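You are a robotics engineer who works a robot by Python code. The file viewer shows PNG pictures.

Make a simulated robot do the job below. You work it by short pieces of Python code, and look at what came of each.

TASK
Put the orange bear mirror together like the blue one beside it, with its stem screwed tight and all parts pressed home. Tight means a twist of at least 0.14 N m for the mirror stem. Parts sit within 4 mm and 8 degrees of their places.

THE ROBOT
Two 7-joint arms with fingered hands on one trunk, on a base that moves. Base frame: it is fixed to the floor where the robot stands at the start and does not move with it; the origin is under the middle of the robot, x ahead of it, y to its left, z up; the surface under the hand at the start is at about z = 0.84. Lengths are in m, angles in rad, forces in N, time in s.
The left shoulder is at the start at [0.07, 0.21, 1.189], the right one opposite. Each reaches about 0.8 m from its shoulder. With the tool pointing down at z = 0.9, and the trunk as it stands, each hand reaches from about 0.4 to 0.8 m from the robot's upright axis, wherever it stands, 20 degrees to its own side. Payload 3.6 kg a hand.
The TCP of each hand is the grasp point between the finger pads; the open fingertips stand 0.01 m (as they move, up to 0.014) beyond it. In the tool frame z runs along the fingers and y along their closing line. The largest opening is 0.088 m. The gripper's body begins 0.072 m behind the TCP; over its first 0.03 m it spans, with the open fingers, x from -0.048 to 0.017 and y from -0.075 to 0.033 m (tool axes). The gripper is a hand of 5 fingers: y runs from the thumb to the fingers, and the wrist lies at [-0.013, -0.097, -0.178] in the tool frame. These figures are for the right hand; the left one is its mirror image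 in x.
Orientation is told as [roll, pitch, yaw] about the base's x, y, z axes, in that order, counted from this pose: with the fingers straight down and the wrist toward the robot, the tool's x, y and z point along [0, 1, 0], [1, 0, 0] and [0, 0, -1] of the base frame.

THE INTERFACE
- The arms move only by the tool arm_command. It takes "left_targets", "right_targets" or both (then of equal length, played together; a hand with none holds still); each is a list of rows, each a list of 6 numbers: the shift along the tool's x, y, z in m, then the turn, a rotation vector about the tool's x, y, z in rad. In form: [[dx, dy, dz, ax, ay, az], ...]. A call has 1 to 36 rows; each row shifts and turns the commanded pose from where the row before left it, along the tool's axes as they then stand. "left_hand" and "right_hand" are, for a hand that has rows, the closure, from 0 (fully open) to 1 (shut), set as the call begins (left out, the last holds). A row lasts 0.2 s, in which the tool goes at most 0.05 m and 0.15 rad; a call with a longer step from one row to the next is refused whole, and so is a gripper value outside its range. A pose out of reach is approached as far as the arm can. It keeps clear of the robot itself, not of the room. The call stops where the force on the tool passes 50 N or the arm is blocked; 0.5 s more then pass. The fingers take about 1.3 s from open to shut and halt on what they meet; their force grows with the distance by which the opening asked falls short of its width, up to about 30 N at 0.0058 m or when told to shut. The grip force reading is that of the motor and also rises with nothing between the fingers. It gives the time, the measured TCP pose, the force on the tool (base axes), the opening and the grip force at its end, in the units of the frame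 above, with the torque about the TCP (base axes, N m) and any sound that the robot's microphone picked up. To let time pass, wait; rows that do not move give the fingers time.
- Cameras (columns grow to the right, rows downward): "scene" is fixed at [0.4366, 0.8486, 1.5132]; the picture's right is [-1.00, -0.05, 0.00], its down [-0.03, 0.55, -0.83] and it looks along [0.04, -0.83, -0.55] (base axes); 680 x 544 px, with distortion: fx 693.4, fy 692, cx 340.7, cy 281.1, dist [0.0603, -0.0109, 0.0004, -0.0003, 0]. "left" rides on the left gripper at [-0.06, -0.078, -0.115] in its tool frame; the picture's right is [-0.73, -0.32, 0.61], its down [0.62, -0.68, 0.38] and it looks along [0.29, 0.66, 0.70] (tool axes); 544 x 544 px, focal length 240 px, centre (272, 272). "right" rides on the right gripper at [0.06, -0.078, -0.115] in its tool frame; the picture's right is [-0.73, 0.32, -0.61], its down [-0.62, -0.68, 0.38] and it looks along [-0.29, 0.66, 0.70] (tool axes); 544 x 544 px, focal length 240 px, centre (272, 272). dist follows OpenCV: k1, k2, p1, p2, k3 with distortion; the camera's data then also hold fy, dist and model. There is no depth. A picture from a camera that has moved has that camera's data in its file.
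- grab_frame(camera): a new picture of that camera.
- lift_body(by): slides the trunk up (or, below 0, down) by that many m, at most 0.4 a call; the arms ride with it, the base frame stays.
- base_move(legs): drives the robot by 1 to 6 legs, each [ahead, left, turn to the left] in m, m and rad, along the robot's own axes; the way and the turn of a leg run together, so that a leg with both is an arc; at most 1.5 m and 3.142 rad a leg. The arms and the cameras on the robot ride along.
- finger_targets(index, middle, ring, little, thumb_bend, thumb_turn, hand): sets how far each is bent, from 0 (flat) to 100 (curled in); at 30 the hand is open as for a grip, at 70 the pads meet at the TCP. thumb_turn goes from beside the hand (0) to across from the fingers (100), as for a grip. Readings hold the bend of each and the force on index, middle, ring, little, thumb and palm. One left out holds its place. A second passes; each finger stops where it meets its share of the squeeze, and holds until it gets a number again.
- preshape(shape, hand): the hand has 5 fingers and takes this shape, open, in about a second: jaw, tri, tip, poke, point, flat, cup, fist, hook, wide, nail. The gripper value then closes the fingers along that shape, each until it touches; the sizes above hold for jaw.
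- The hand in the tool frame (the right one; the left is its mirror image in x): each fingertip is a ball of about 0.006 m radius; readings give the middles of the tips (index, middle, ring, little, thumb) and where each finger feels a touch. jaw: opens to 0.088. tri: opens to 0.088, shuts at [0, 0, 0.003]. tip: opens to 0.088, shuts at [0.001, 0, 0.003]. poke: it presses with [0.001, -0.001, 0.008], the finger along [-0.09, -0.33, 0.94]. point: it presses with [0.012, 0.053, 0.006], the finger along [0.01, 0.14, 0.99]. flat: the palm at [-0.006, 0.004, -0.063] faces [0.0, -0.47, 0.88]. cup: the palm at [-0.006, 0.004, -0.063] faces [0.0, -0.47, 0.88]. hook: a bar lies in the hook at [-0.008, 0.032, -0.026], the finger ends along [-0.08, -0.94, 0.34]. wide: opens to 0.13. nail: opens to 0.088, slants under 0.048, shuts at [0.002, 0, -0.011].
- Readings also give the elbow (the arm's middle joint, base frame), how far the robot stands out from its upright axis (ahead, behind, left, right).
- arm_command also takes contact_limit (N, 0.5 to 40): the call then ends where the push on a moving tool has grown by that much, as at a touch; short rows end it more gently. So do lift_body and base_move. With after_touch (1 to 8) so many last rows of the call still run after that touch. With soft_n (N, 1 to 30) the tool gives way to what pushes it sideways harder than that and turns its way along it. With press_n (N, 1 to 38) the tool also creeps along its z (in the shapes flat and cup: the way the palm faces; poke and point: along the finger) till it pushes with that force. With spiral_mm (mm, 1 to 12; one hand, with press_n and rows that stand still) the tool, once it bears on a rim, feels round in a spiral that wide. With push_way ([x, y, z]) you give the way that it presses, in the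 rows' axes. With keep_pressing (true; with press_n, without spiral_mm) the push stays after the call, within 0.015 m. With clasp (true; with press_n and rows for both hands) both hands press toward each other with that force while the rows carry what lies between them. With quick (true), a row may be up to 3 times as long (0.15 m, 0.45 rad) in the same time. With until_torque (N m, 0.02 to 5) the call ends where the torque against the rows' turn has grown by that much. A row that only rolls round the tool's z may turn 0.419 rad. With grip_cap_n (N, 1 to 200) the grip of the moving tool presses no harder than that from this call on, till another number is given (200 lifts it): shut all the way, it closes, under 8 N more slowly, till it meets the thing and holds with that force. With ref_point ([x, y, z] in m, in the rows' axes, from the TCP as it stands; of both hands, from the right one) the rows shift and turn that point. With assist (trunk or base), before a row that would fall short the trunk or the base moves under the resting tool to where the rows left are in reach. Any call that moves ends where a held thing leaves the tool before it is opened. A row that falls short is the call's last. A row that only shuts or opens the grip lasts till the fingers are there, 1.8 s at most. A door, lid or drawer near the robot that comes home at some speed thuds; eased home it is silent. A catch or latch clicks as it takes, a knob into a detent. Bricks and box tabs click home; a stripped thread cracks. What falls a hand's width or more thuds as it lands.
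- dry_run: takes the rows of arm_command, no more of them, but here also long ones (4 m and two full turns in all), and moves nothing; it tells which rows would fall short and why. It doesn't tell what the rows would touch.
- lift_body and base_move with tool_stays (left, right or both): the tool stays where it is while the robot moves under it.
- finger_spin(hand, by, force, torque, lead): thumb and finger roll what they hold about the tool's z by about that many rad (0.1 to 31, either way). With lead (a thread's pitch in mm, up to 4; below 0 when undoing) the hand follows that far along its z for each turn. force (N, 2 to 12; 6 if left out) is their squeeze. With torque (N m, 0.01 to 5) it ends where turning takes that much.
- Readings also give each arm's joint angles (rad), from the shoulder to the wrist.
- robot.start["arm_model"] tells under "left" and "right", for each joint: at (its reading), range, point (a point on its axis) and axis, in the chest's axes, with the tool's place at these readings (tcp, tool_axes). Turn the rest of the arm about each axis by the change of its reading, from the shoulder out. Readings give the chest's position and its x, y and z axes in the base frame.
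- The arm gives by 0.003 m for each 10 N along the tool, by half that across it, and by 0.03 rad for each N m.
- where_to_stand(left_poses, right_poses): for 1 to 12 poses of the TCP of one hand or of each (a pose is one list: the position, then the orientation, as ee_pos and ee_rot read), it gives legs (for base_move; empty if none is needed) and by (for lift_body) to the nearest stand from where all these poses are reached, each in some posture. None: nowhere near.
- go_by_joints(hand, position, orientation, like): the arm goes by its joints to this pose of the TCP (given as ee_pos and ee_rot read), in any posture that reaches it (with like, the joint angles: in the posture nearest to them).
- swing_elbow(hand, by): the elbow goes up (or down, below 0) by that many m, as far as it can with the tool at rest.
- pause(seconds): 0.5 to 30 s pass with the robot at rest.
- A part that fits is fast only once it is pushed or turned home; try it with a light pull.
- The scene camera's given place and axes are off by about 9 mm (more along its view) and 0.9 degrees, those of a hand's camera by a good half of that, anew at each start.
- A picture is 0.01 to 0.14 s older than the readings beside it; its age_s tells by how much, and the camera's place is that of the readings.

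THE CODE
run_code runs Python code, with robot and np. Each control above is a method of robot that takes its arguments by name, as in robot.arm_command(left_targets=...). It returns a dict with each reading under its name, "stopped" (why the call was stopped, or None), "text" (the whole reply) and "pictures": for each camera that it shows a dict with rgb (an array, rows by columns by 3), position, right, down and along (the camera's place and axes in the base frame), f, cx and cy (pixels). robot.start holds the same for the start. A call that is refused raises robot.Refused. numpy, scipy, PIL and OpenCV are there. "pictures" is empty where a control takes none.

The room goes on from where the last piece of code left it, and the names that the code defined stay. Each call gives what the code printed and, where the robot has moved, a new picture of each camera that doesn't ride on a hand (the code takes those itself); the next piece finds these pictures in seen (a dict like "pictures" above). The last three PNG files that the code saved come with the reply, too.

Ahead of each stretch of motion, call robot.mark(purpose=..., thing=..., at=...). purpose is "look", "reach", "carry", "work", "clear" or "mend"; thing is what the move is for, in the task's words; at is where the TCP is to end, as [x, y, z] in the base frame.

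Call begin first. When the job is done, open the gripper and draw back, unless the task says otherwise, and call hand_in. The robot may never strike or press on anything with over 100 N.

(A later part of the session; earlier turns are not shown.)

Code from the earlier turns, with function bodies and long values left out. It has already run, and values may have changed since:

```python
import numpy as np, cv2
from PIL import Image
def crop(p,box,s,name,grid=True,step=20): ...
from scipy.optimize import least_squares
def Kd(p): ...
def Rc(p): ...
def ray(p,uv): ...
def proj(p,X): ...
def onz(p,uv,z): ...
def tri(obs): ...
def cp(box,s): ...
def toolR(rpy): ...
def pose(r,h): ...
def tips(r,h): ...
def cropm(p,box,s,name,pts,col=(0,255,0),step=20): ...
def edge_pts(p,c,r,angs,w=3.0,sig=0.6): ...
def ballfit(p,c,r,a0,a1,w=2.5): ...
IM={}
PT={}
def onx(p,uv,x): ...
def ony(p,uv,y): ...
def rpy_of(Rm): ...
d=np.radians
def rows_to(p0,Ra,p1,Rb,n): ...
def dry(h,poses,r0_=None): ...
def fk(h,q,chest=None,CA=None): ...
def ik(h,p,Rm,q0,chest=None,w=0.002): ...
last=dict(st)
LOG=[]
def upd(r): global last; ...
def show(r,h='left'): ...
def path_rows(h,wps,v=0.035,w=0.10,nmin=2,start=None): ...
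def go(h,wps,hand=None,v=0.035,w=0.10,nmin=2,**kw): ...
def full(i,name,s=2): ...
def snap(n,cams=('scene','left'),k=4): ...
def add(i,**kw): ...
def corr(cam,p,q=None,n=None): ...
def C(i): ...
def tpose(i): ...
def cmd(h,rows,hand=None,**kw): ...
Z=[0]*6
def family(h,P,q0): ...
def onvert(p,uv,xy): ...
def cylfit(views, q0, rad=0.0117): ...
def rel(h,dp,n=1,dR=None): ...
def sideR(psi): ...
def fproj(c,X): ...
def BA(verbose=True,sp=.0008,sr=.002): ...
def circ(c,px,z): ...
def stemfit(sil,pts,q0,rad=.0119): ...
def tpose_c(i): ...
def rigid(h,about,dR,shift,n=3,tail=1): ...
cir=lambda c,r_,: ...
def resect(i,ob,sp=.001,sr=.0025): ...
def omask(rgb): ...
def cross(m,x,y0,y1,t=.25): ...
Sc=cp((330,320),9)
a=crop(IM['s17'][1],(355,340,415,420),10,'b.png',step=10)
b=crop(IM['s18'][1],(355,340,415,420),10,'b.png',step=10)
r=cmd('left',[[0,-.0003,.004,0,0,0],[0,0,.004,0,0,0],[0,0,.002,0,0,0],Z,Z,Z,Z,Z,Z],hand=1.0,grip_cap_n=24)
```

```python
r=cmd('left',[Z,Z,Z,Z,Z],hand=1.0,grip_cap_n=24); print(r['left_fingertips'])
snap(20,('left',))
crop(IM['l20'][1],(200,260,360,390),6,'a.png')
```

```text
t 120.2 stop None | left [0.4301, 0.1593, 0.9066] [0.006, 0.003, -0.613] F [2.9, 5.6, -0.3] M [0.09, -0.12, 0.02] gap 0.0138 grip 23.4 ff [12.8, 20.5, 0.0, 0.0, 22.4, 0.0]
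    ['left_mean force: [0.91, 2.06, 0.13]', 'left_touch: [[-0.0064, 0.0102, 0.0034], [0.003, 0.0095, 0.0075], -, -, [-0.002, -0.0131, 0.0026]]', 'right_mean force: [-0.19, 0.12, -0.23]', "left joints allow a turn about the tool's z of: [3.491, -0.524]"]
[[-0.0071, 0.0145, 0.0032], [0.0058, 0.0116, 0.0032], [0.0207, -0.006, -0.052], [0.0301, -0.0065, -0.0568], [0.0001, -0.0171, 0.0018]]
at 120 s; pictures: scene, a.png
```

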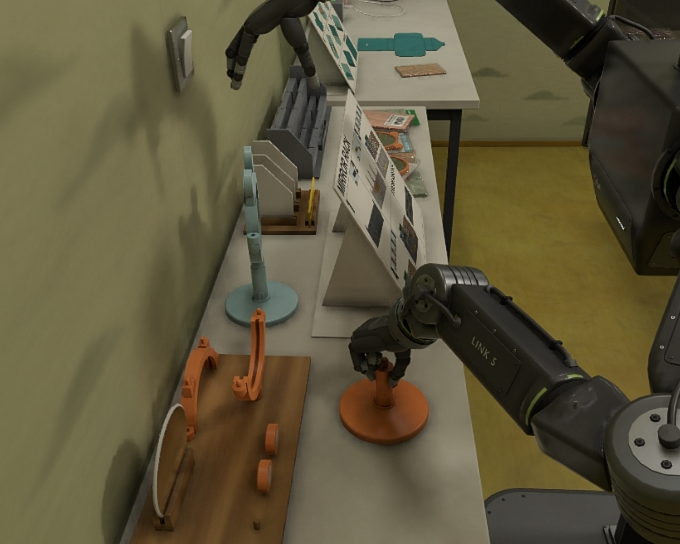

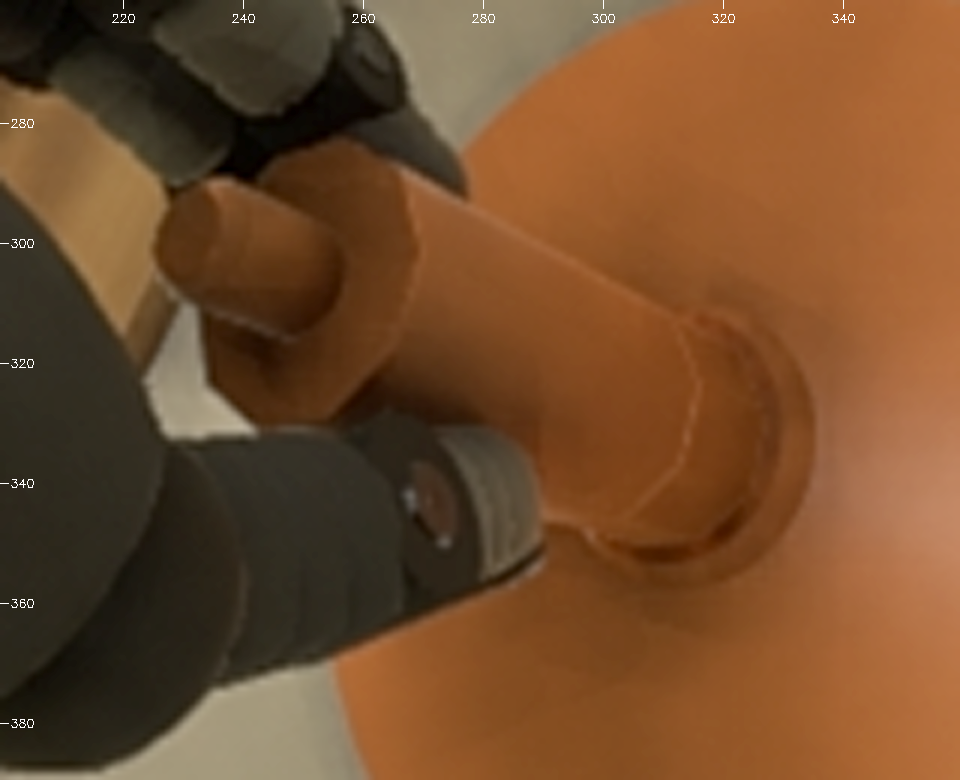

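```python
r=upd(robot.pause(seconds=0.5)); show(r); print(r['left_fingertips'])
snap(21)
a=crop(IM['s19'][1],(330,340,440,450),6,'b.png',step=10);b=crop(IM['s21'][1],(330,340,440,450),6,'b.png',step=10);Image.fromarray(np.hstack([a,b])).save('b.png')
def baseedges(i):
    m=omask(IM[i][1]['rgb']); return [cross(m,x,425,450) for x in(365,384,400)],[cross(m,x,370,395) for x in(360,410)],cross(m.T,408,330,345),cross(m.T,408,420,435)
for i in('s4','s19','s21'): print(i,*[np.round(np.ravel(x),2) for x in baseedges(i)])
crop(IM['l21'][1],(200,260,360,390),6,'a.png')
```

```text
t 120.7 stop None | left [0.4301, 0.1593, 0.9066] [0.006, 0.003, -0.613] F [2.3, 4.5, -0.5] M [0.06, -0.12, 0.02] gap 0.0138 grip 23.8 ff [12.8, 20.6, 0.1, 0.0, 22.6, 0.0]
    ['left_mean force: [2.56, 4.69, -0.21]', 'left_touch: [[-0.0055, 0.0115, 0.0035], [0.0029, 0.0086, 0.0083], -, -, [-0.0018, -0.0143, 0.0016]]', 'right_mean force: [-0.29, -0.04, 0.47]']
[[-0.0071, 0.0145, 0.0032], [0.0058, 0.0116, 0.0032], [0.0208, -0.0058, -0.0539], [0.0314, -0.0047, -0.0581], [0.0001, -0.0171, 0.0018]]
Traceback (most recent call last):
  File "code48", line 7, in <module>
    for i in('s4','s19','s21'): print(i,*[np.round(np.ravel(x),2) for x in baseedges(i)])
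                                                   ~~~~~~~~^^^
ValueError: setting an array element with a sequence. The requested array has an inhomogeneous shape after 1 dimensions. The detected shape was (2,) + inhomogeneous part.
at 121 s; pictures: scene, b.png
```

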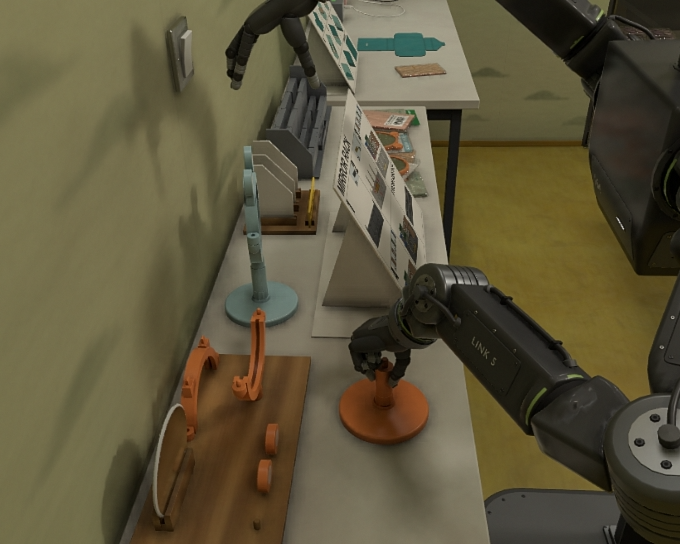

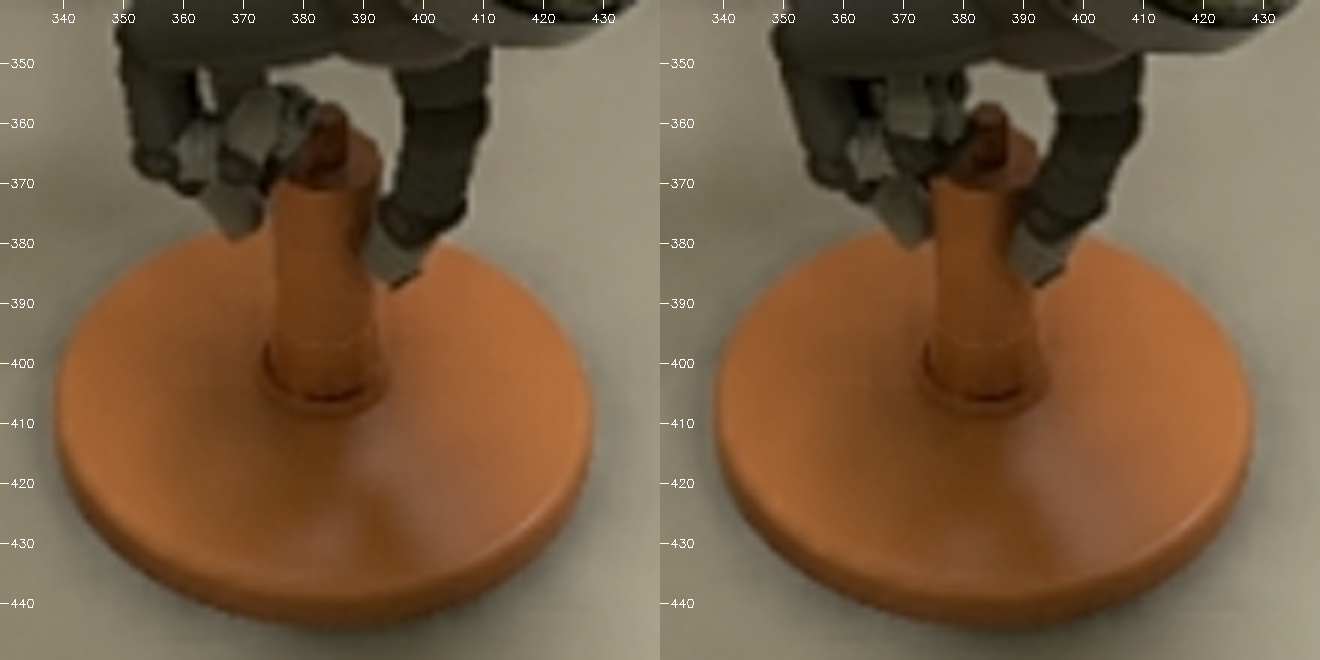

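```python
rows=[Z]+[[0,0,0,0,0,.03]]*26
r=cmd('left',rows,press_n=5,until_torque=0.19,ref_point=[-0.001,-0.002,0.0]); print(r['left_fingertips'])
snap(22)
a=crop(IM['l21'][1],(200,260,360,390),4,'a.png');b=crop(IM['l22'][1],(200,260,360,390),4,'a.png');Image.fromarray(np.hstack([a,b])).save('a.png')
```

```text
t 125.2 stop stopped in row 13 (left hand): the torque grew by the amount asked; the commanded pose is now the measured one | left [0.4318, 0.1597, 0.908] [0.007, -0.004, -0.936] F [1.2, 0.8, -0.5] M [0.0, -0.08, 0.17] gap 0.0132 grip 24.3 ff [11.3, 18.2, 0.0, 0.0, 22.1, 0.1]
    ['left_touch: [[-0.0062, 0.0107, 0.004], [0.0019, 0.0085, 0.0065], -, -, [-0.0026, -0.0141, 0.0025]]', "left joints allow a turn about the tool's z of: [3.142, -0.873]", 'stopped in row 13 (left hand): the torque grew by the amount asked; the commanded pose is now the measured one']
[[-0.0066, 0.0138, 0.0043], [0.0046, 0.0109, 0.0028], [0.0208, -0.0039, -0.055], [0.0321, -0.004, -0.0587], [-0.0028, -0.0171, 0.0018]]
at 125 s; pictures: scene, a.png
```

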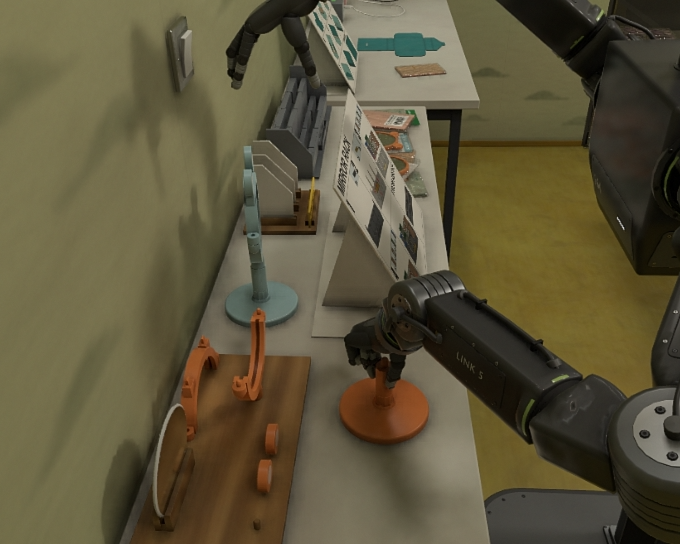

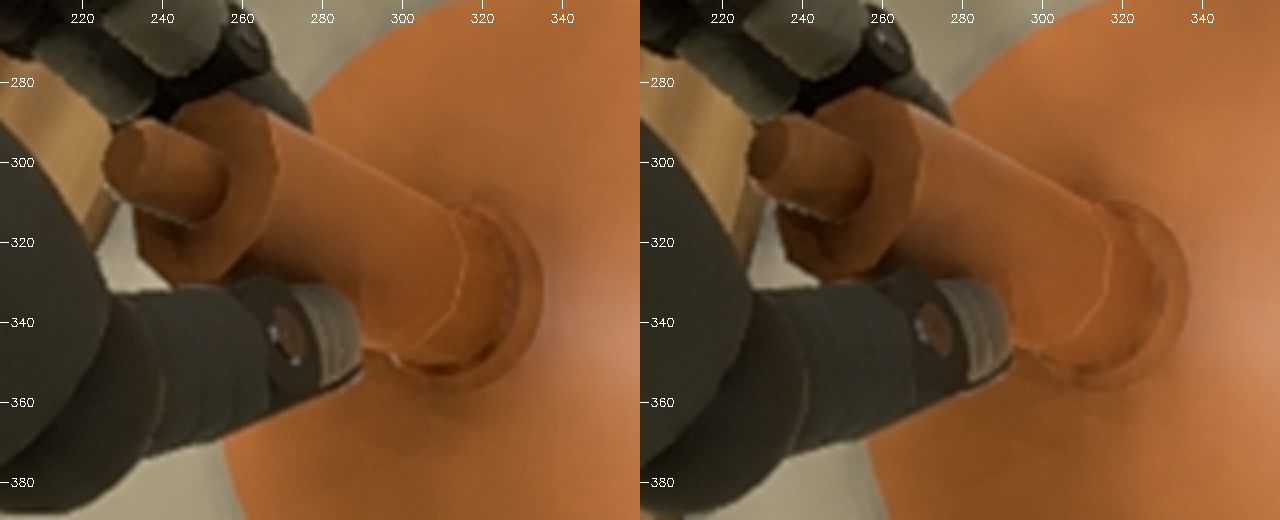

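```python
Ms=[]
for k in range(3):
    r=upd(robot.pause(seconds=0.5)); Ms.append(r['left_moment']); print(r['left_moment'],r['left_mean force'])
print(np.mean(Ms,0))
for i in('s4','s19','s22'): print(i,baseedges(i))
```

```text
[0.02, -0.02, 0.13] [0.36, 1.28, 0.42]
[-0.01, -0.07, 0.16] [0.36, 1.23, -0.07]
[0.02, -0.05, 0.2] [0.1, 0.94, 0.11]
[ 0.01   -0.0467  0.1633]
s4 ([[np.float64(440.7)], [np.float64(443.91)], [np.float64(441.75)]], [[np.float64(372.68), np.float64(374.0), np.float64(379.82)], [np.float64(382.68)]], [np.float64(338.35)], [np.float64(428.27)])
s19 ([[np.float64(440.76)], [np.float64(444.54)], [np.float64(442.78)]], [[np.float64(370.22), np.float64(371.72), np.float64(379.63)], [np.float64(383.06)]], [np.float64(338.39)], [np.float64(428.24)])
s22 ([[np.float64(440.85)], [np.float64(444.76)], [np.float64(442.26)]], [[np.float64(379.81)], [np.float64(382.62)]], [np.float64(338.43)], [np.float64(428.36)])
at 127 s; pictures: scene
```

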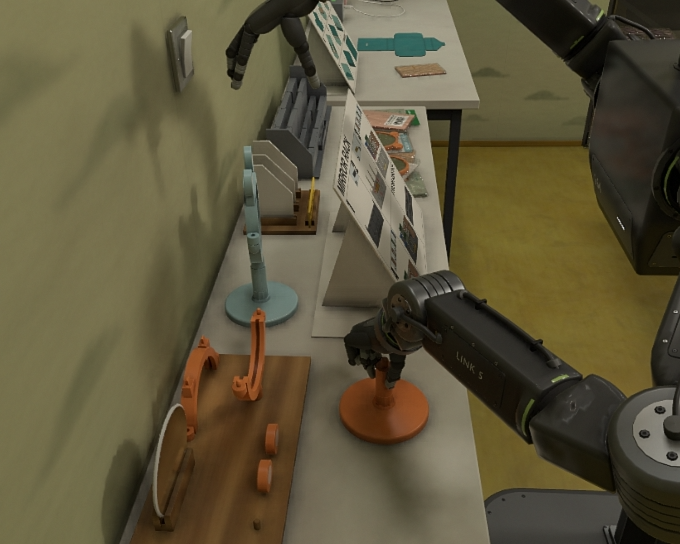

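```python
r=cmd('left',[[0,0,0,0,0,.02]]*3+[Z,Z],ref_point=[-0.0015,-0.002,0.0],until_torque=0.08)
Ms=[r['left_moment']]
for k in range(2):
    r=upd(robot.pause(seconds=0.5)); Ms.append(r['left_moment']); print(r['left_moment'],r['left_mean force'])
print(np.mean(Ms,0))
```

```text
t 128.5 stop None | left [0.4331, 0.1596, 0.9072] [0.006, -0.01, -0.999] F [9.8, 0.2, -0.6] M [-0.13, 0.02, -0.02] gap 0.0062 grip 23.7 ff [9.0, 0.1, 0.0, 0.1, 4.3, 0.0]
    ['left_mean force: [4.5, 2.32, 0.38]', 'left_touch: [[-0.0039, 0.0029, 0.0019], -, -, -, [0.0007, -0.0097, -0.0156]]', 'right_mean force: [-0.35, -0.11, 0.08]', "left joints allow a turn about the tool's z of: [2.967, -0.873]"]
[-0.05, 0.01, 0.05] [5.94, -1.52, 0.16]
[0.04, 0.01, 0.02] [4.38, -3.0, -0.24]
[-0.0467  0.0133  0.0167]
at 130 s; pictures: scene
```

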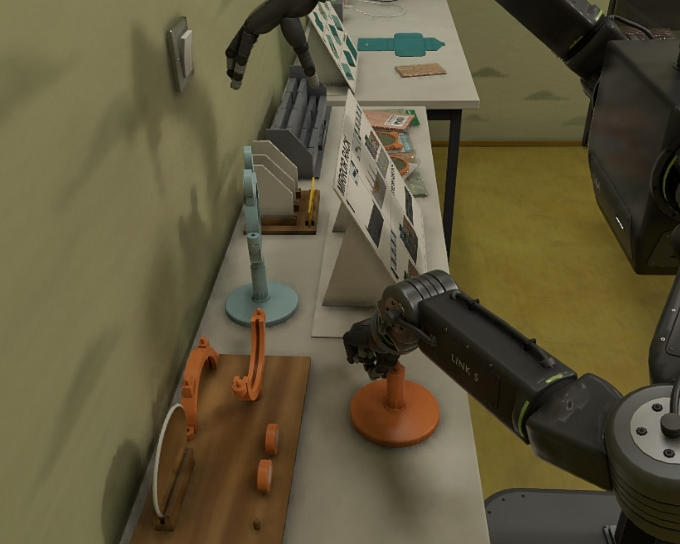

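```python
print(LOG[-1])
snap(23)
crop(IM['l23'][1],(200,220,460,440),5,'a.png'); crop(IM['s23'][1],(330,320,450,450),9,'b.png',step=10)
```

```text
time: 129.6
left_ee_pos: [0.4323, 0.1579, 0.9079]
left_ee_rot: [0.006, -0.007, -1.0]
left_ft_force: [4.0, -3.0, 0.2]
left_mean force: [4.38, -3.0, -0.24]
left_moment: [0.04, 0.01, 0.02]
left_finger_gap: 0.0
left_grip_force: 23.8
left_shape: tri
left_bend: [73.0, 68.0, 100.0, 100.0, 72.0, 100.0]
left_finger forces: [7.6, 0.1, 0.1, 0.0, 1.3, 0.1]
left_fingertips: [[-0.0049, -0.0023, 0.0006], [0.0059, 0.0056, 0.0057], [0.0208, -0.0039, -0.055], [0.0321, -0.004, -0.0587], [0.0035, 0.0034, -0.0016]]
left_touch: [[-0.0053, -0.0031, -0.0001], -, -, -, [-0.0036, -0.0089, -0.0146]]
left_joint angles: [0.941, 1.121, -1.211, 2.159, 1.225, -0.881, -0.005]
left_elbow: [0.2052, 0.4752, 1.1064]
right_ee_pos: [0.5696, -0.0011, 1.252]
right_ee_rot: [-0.003, 0.003, 0.002]
right_ft_force: [0.0, -0.5, -0.1]
right_mean force: [-0.04, -0.19, -0.29]
right_moment: [-0.01, 0.0, 0.03]
right_finger_gap: 0.0876
right_grip_force: 0.0
right_shape: jaw
right_bend: [30.0, 30.0, 30.0, 30.0, 30.0, 97.0]
right_finger forces: [0.0, 0.0, 0.1, 0.0, 0.1, 0.0]
right_fingertips: [[0.0045, 0.0488, 0.0015], [-0.0086, 0.0502, 0.003], [-0.0232, 0.05, -0.0004], [-0.0362, 0.0469, -0.0155], [0.0004, -0.0502, 0.0015]]
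right_joint angles: [2.258, 0.237, -1.792, 1.342, -1.484, 1.374, -2.049]
right_elbow: [0.3103, -0.2556, 1.3786]
trunk travel left (down, up): [-0.727, 0.213]
robot x, y, heading: [0.0015, -0.0029, -0.0]
stands out: [0.634, 0.267, 0.545, 0.325]
chest position: [0.005, -0.0004, 1.1916]
chest axes: [[1.0, -0.0001, -0.0038], [0.0001, 1.0, -0.0003], [0.0038, 0.0003, 1.0]]
at 130 s; pictures: a.png, b.png
```

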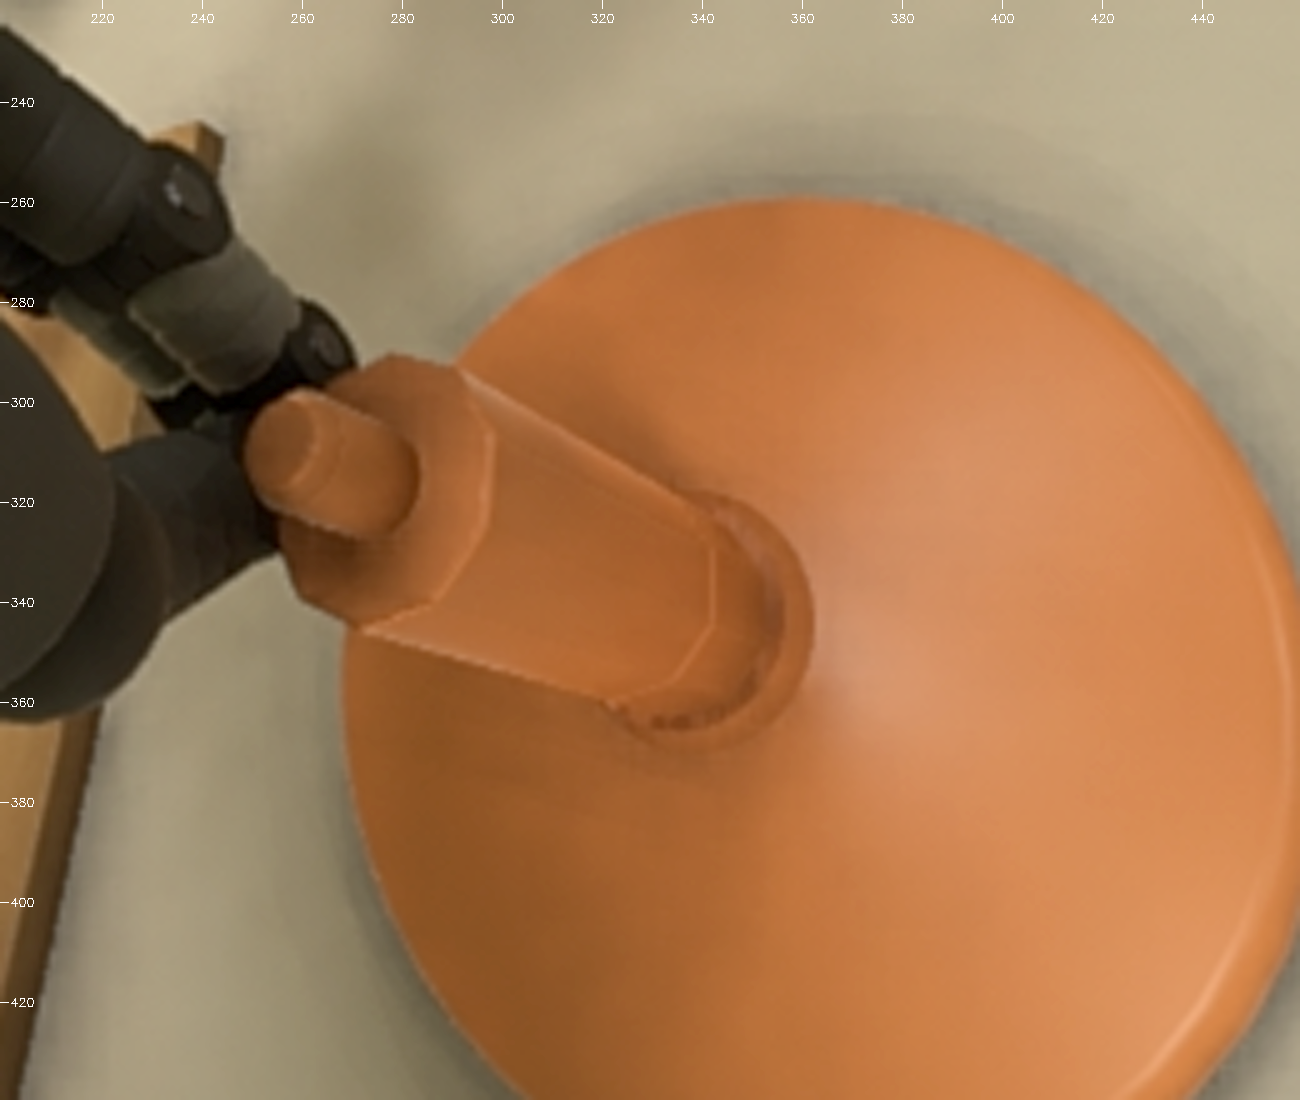

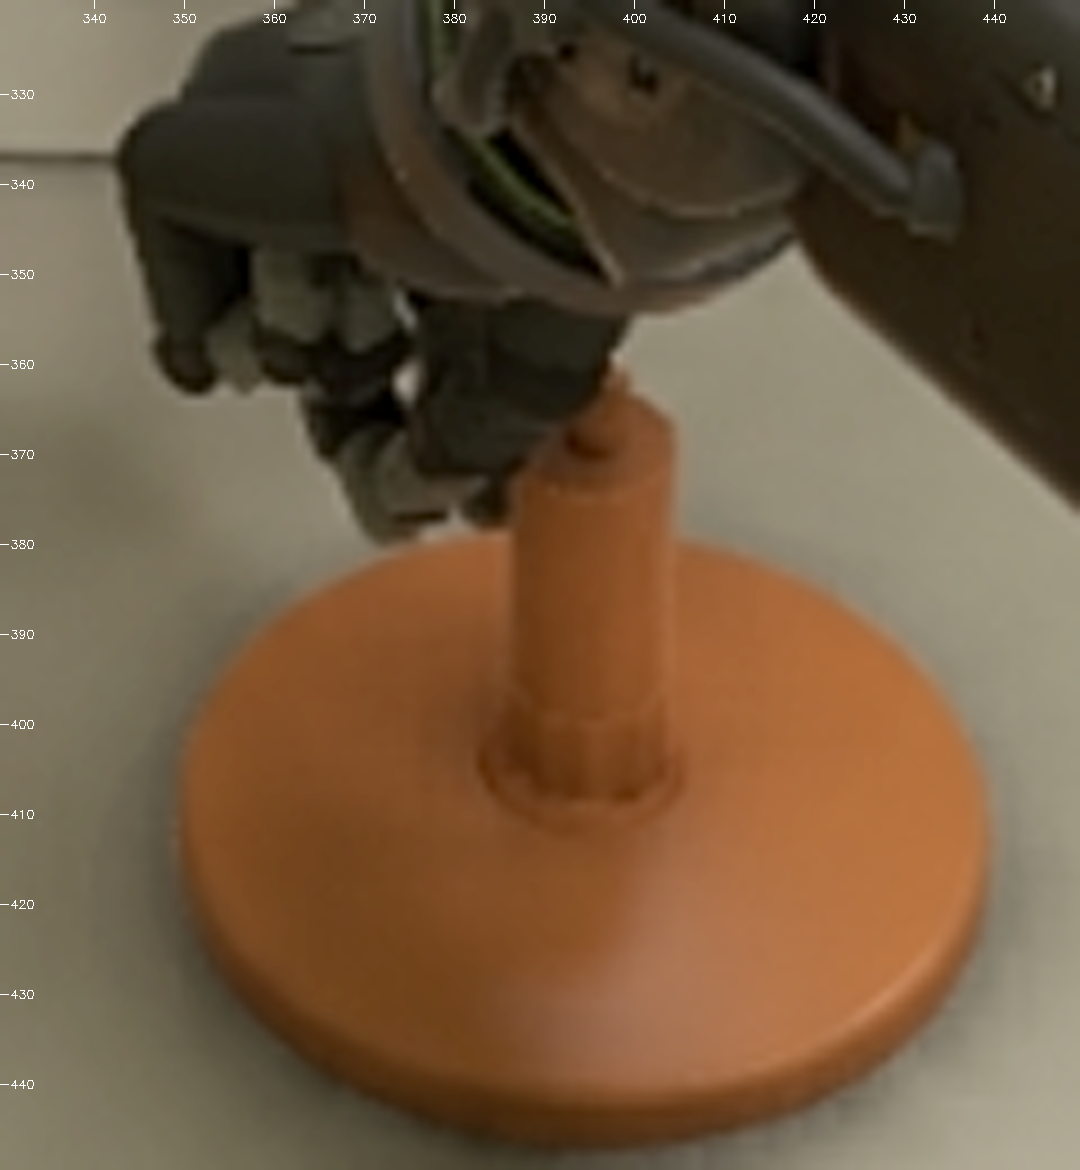

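```python
Ad=cp((200,220),5)
l23=C('l23'); s23=C('s23')
sh,u,e=stemfit([(l23,[Ad(*x) for x in[(470,373),(680,492),(380,636),(600,702)]],1.5),(s23,[Sc(*x) for x in[(510,500),(508,680),(678,450),(673,660)]],1)],
  [(l23,0,Ad(388,490)),(l23,.014,Ad(281,443)),(s23,0,Sc(594,441))],[.415,.16,.925,0,0])
print(sh,u,np.round(e,1),'foot',sh-.06*u)
V=np.array([onz(l23,Ad(*x),sh[2]) for x in[(392,353),(458,368),(495,438),(490,520),(440,600),(362,630),(300,598)]])
c=least_squares(lambda q:np.linalg.norm(V[:,:2]-q[:2],axis=1)-q[2],[*sh[:2],.012]).x
an=np.degrees(np.arctan2(V[:,1]-c[1],V[:,0]-c[0])); print(c,an,an%36)
p,Rm=tpose('l23'); print(p,rpy_of(Rm),Rm.T@(sh-p))
```

```text
[0.4122 0.1608 0.9202] [0.011  0.0003 0.9999] [ 1.2  1.5  0.8  1.3  0.7  0.8 -0.   0.  -0.4 -0.5  0.2  0.1  0.3  0.5] foot [0.4116 0.1608 0.8602]
[0.4131 0.1605 0.0127] [ -87.6289 -124.9623 -163.0388  164.461   128.7993   90.928    53.7759] [20.3711 19.0377 16.9612 20.461  20.7993 18.928  17.7759]
[0.4315 0.157  0.9075] [ 0.0065 -0.0065 -1.0017] [-0.0141 -0.0135 -0.0128]
at 130 s; pictures: none, as the robot has not moved
```

```python
robot.mark(purpose='mend',thing='mirror stem',at=[0.4125,0.1607,0.916])
r=cmd('left',[[.005,.002,-.002,0,0,0],[.005,.001,-.007,0,0,0],[.002,0,-.003,0,0,0]])
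r=upd(robot.preshape(shape='tip',hand='left')); show(r)
Rs=toolR([0,0,d(-35)]); p,Rm=pose(last,'left')
r=go('left',[(np.array([.4125,.1607,.917])+Rs@[0,.001,0],Rs)],hand=0.3,v=.01,w=.08)
snap(24); pp=proj(C('l24'),np.array(list(PT.values())))
crop(IM['l24'][1],(210,260,370,390),7,'a.png',step=10); cropm(IM['l24'][1],(100,60,400,300),4,'b.png',pp); crop(IM['s24'][1],(330,320,450,450),9,'c.png',step=10)
print(r['left_fingertips'])
```

```text
t 130.7 stop stopped in row 3 (left hand): the held thing left the tool; the commanded pose is now the measured one | left [0.4383, 0.1594, 0.9109] [0.004, -0.005, -0.998] F [-0.3, -0.2, 0.4] M [0.0, 0.01, 0.0] gap 0.0 grip 23.9 ff [0.0, 0.0, 0.0, 0.0, 0.0, 0.0]
    ["left joints allow a turn about the tool's z of: [2.967, -0.873]", 'stopped in row 3 (left hand): the held thing left the tool; the commanded pose is now the measured one']
t 131.6 stop None | left [0.4372, 0.1601, 0.9105] [0.004, -0.005, -0.998] F [0.1, 0.3, -0.4] M [-0.01, 0.01, -0.05] gap 0.0764 grip 0.0 ff [0.0, 0.0, 0.1, 0.0, 0.1, 0.1]
t 133.7 stop None | left [0.4133, 0.1604, 0.9177] [0.001, -0.005, -0.613] F [0.3, 0.2, -0.3] M [0.02, -0.04, -0.01] gap 0.0628 grip 0.0 ff [0.0, 0.0, 0.0, 0.0, 0.0, 0.0]
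    ["left joints allow a turn about the tool's z of: [3.491, -0.524]"]
[[0.0005, 0.0362, 0.0034], [0.0083, -0.0026, -0.0396], [0.0207, -0.0062, -0.0458], [0.0304, -0.0069, -0.0521], [0.0003, -0.0368, 0.0036]]
at 134 s; pictures: scene, a.png, b.png, c.png
```

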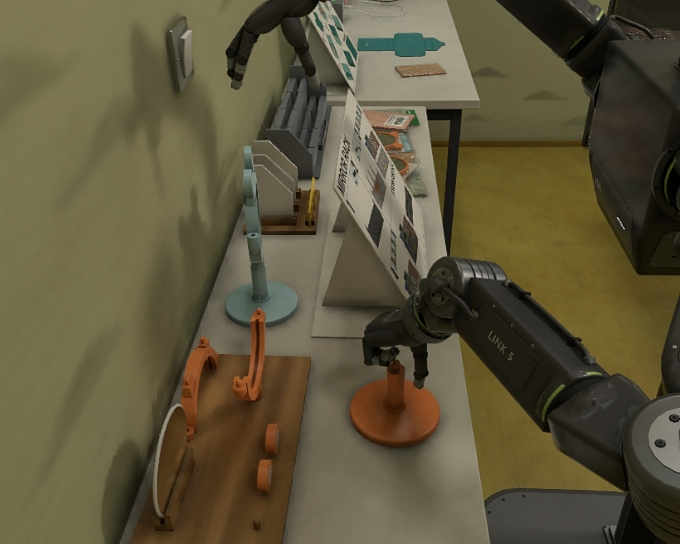

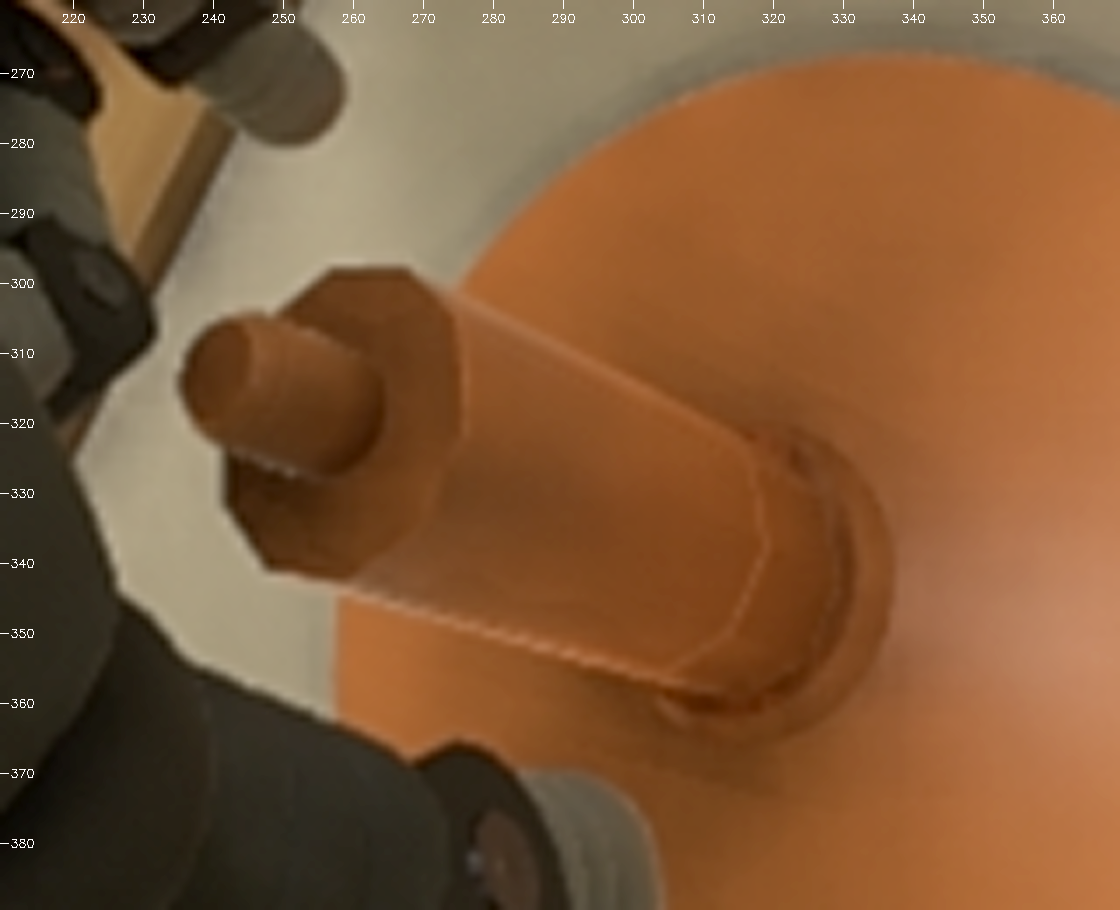

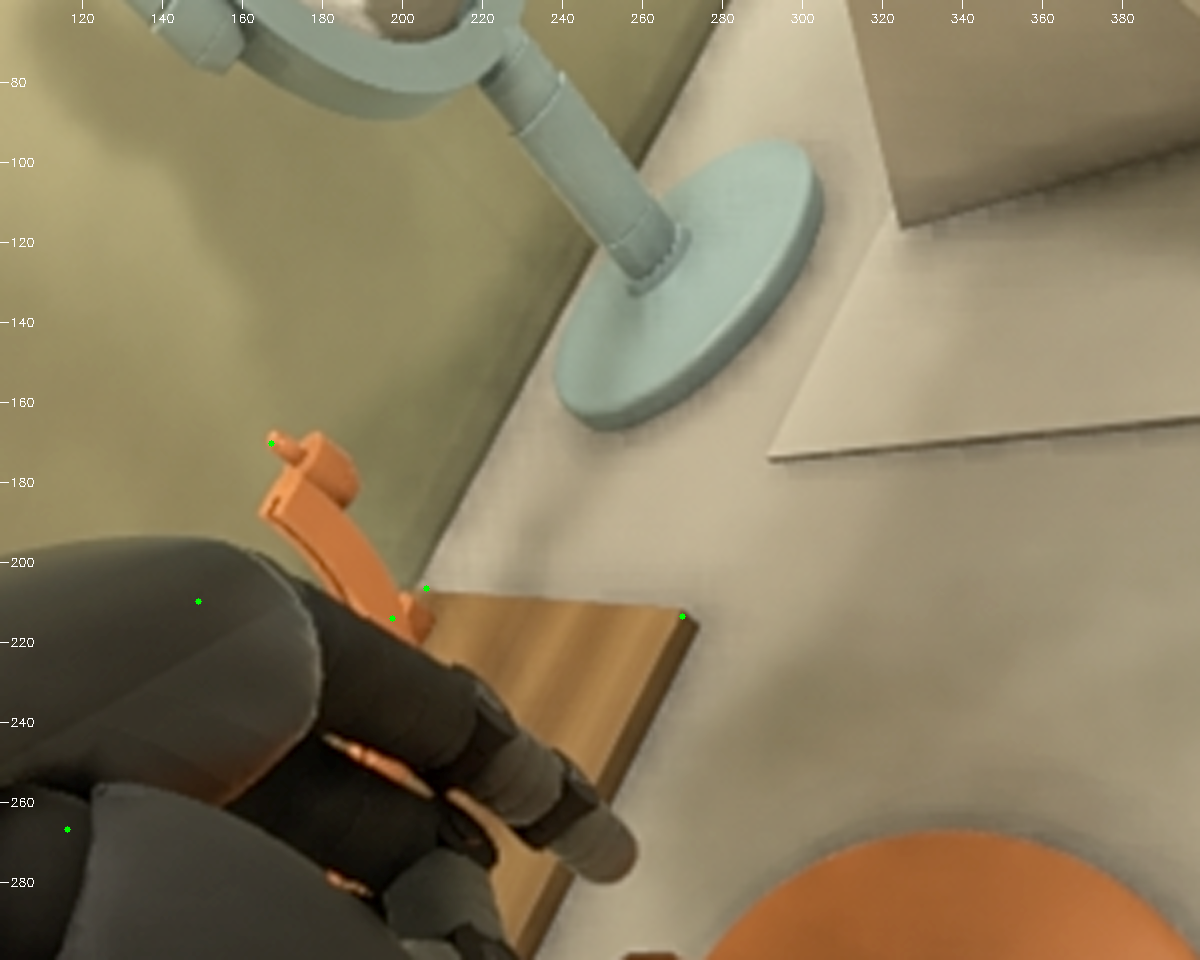

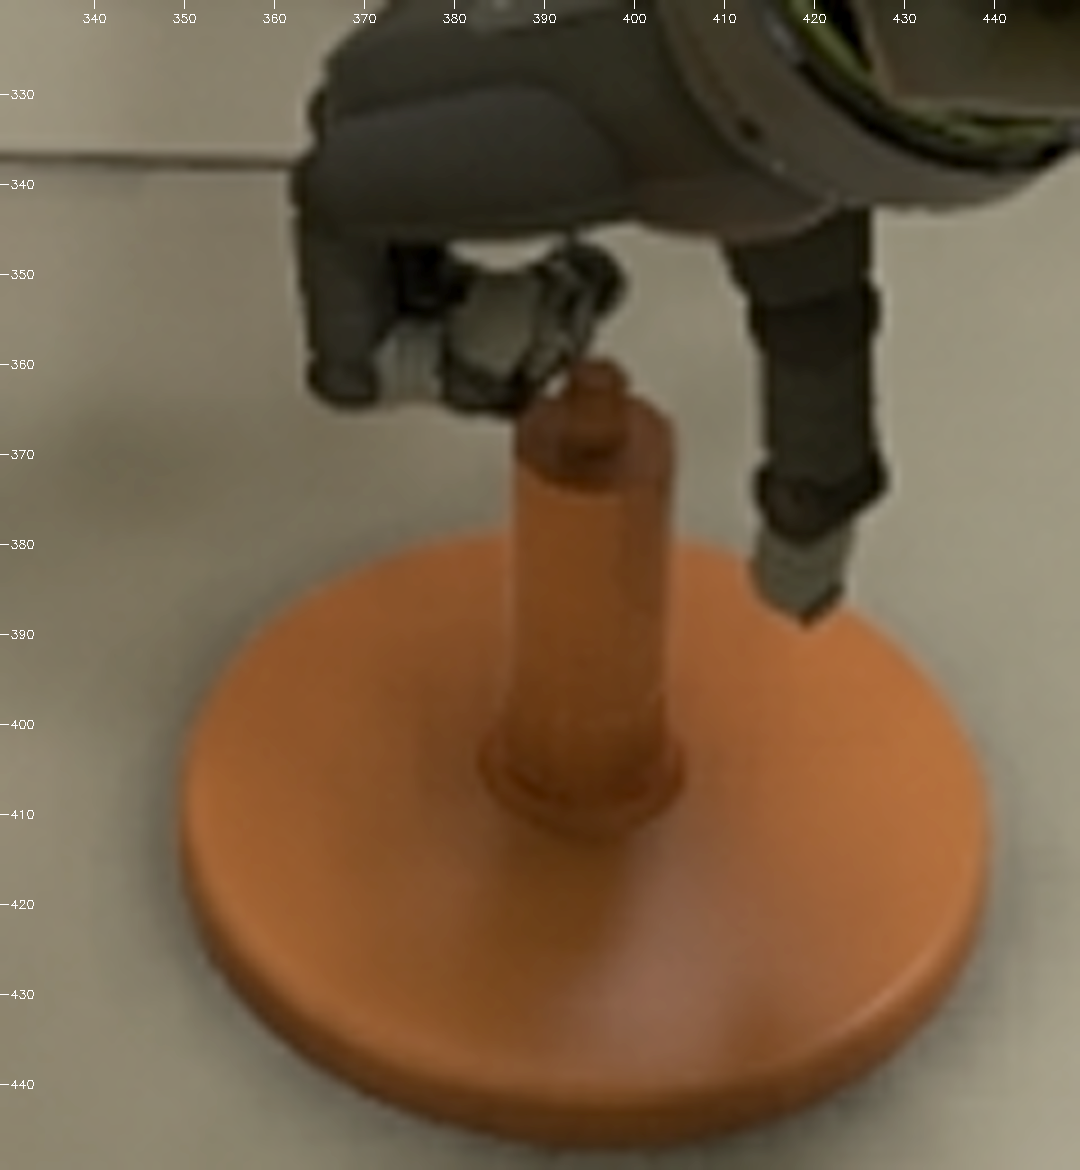

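```python
Ae=cp((210,260),7);Be=cp((100,60),4)
resect('l24',dict(lowpegR=Be(273,439),boardFR=Be(682,610)))
l24=C('l24'); s24=C('s24')
for rad in(.0119,.0124):
    sh,u,e=stemfit([(l24,[Ae(*x) for x in[(455,289),(735,427),(360,588),(660,684)]],1.5),(s24,[Sc(*x) for x in[(512,500),(510,680),(678,450),(673,660)]],1)],
      [(l24,0,Ae(342,424)),(l24,.014,Ae(216,372)),(s24,0,Sc(595,441)),(s24,.014,Sc(597,374))],[.415,.16,.925,0,0],rad)
    print(sh,u,np.round(e,1))
V=np.array([onz(l24,Ae(*x),sh[2]) for x in[(332,268),(408,268),(457,315),(465,432),(428,520),(352,580),(268,570),(222,500)]])
c=least_squares(lambda q:np.linalg.norm(V[:,:2]-q[:2],axis=1)-q[2],[*sh[:2],.012]).x
an=np.degrees(np.arctan2(V[:,1]-c[1],V[:,0]-c[0])); print(c,an%36)
p,Rm=tpose_c('l24'); print(p,rpy_of(Rm),Rm.T@(sh-p),Rm.T@(np.r_[c[:2],sh[2]]-p))
```

```text
resect l24 [ 0.0001  0.0012 -0.0003 -0.0015 -0.0003  0.0004] [-0.2 -0.2  0.2  0.4]
[0.4124 0.1626 0.9219] [0.0094 0.0107 0.9999] [ 0.6  0.6 -0.8  0.9  0.2  0.3  0.1  0.2  0.6 -0.6 -0.3 -0.3  0.1  0.4  0.  -0.2]
[0.4125 0.1626 0.9218] [0.0096 0.0109 0.9999] [-0.1 -0.1 -1.5  0.2 -0.4 -0.3 -0.3 -0.2  0.6 -0.6 -0.3 -0.3 -0.   0.5 -0.1 -0.2]
[0.4134 0.1627 0.0124] [19.3206 17.9412 22.1776 15.6397 21.0175 22.0242 18.3425 16.3119]
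[0.4138 0.1609 0.9181] [ 0.0003 -0.0055 -0.6134] [ 0.0007 -0.002  -0.0038] [ 0.0013 -0.0014 -0.0037]
at 134 s; pictures: none, as the robot has not moved
```

```python
r=cmd('left',[[.0008,-.0004,.0012,0,0,0],[0,0,.001,0,0,0]]+[Z]*9,hand=1.0,grip_cap_n=26); print(r['left_fingertips'])
snap(25,('left',)); crop(IM['l25'][1],(210,260,370,390),7,'a.png',step=10)
```

```text
t 136.5 stop None | left [0.4133, 0.1596, 0.9156] [-0.001, -0.005, -0.613] F [-1.7, -1.6, -0.5] M [0.01, 0.03, -0.01] gap 0.0143 grip 25.8 ff [24.5, 0.0, 0.0, 0.0, 24.2, 0.0]
    ['left_mean force: [-0.11, -0.2, 0.0]', 'left_touch: [[-0.0005, 0.0102, 0.003], -, -, -, [0.0007, -0.0156, 0.002]]', 'right_mean force: [-0.08, 0.1, 0.01]', "left joints allow a turn about the tool's z of: [3.491, -0.524]"]
[[-0.0015, 0.0112, 0.0029], [0.007, -0.0034, -0.0462], [0.0218, -0.0068, -0.051], [0.03, -0.0075, -0.0563], [-0.0004, -0.018, 0.0027]]
at 136 s; pictures: scene, a.png
```

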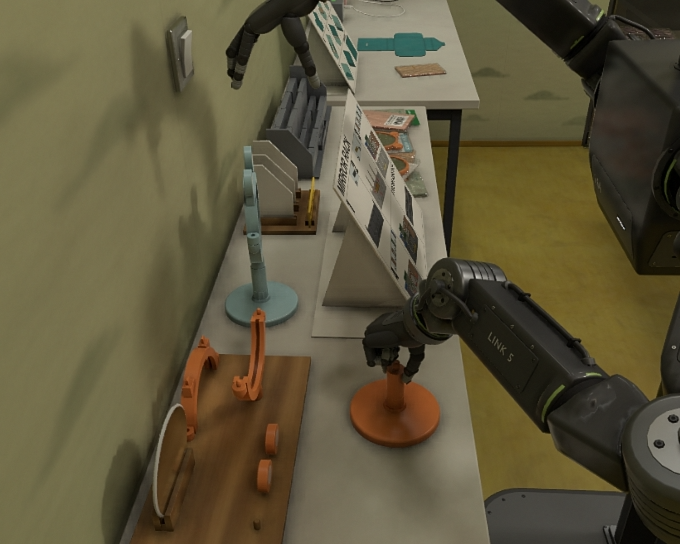

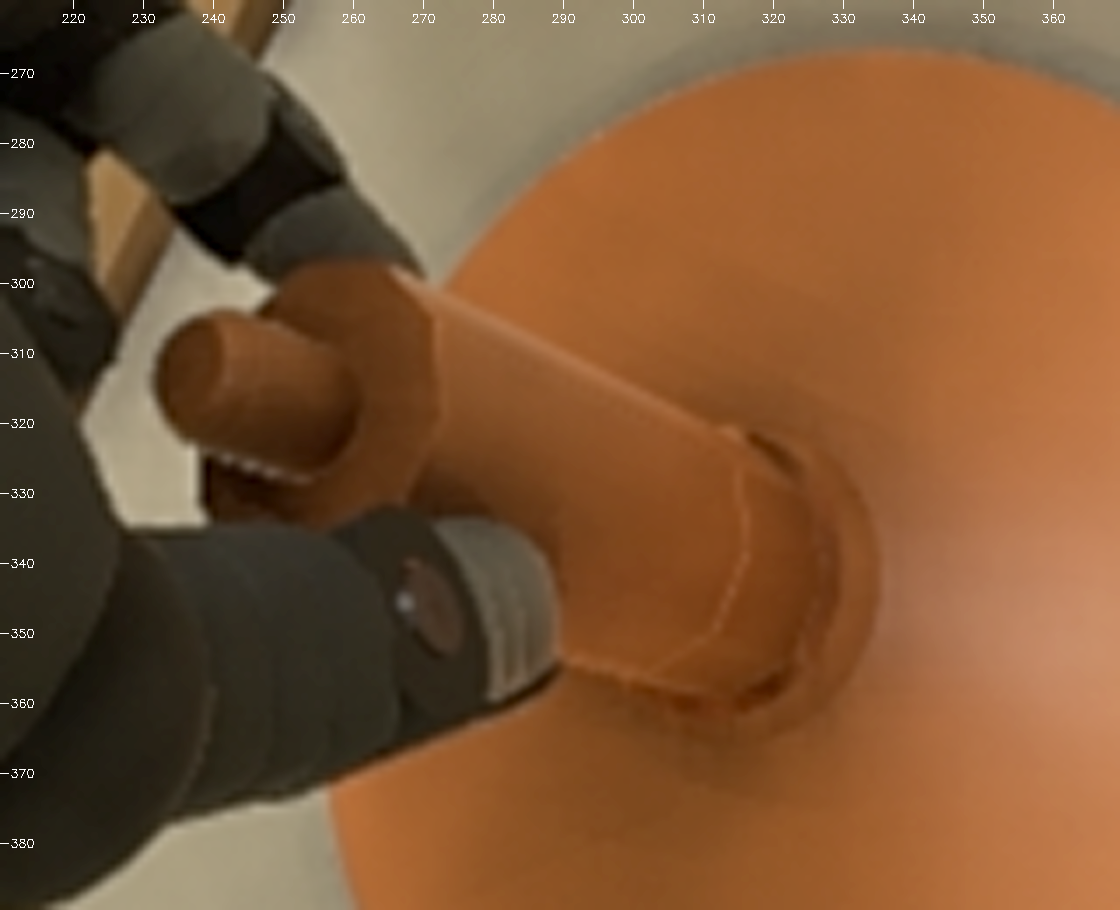

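```python
robot.mark(purpose='work',thing='mirror stem',at=[0.413,0.161,0.916])
r=cmd('left',[[0,0,0,0,0,.03]]*18,until_torque=0.19,ref_point=[0.0005,-0.003,0.0]); print(r['left_fingertips'])
snap(26,('left',),k=2)
a=crop(IM['l25'][1],(200,260,360,390),4,'a.png');b=crop(IM['l26'][1],(200,260,360,390),4,'a.png');Image.fromarray(np.hstack([a,b])).save('a.png')
```

```text
t 139.8 stop stopped in row 11 (left hand): the torque grew by the amount asked; the commanded pose is now the measured one | left [0.4135, 0.1609, 0.9157] [0.001, -0.007, -0.907] F [0.9, 0.7, 0.5] M [0.0, -0.03, 0.23] gap 0.0142 grip 25.5 ff [26.1, 0.0, 0.0, 0.0, 25.7, 0.1]
    ['left_touch: [[0.0004, 0.0103, 0.0037], -, -, -, [-0.0035, -0.0141, 0.0024]]', "left joints allow a turn about the tool's z of: [3.316, -0.873]", 'stopped in row 11 (left hand): the torque grew by the amount asked; the commanded pose is now the measured one']
[[-0.0006, 0.0127, 0.0043], [0.0073, -0.0019, -0.0486], [0.0211, -0.004, -0.0562], [0.0312, -0.0053, -0.0588], [-0.0032, -0.0165, 0.0012]]
at 140 s; pictures: scene, a.png
```

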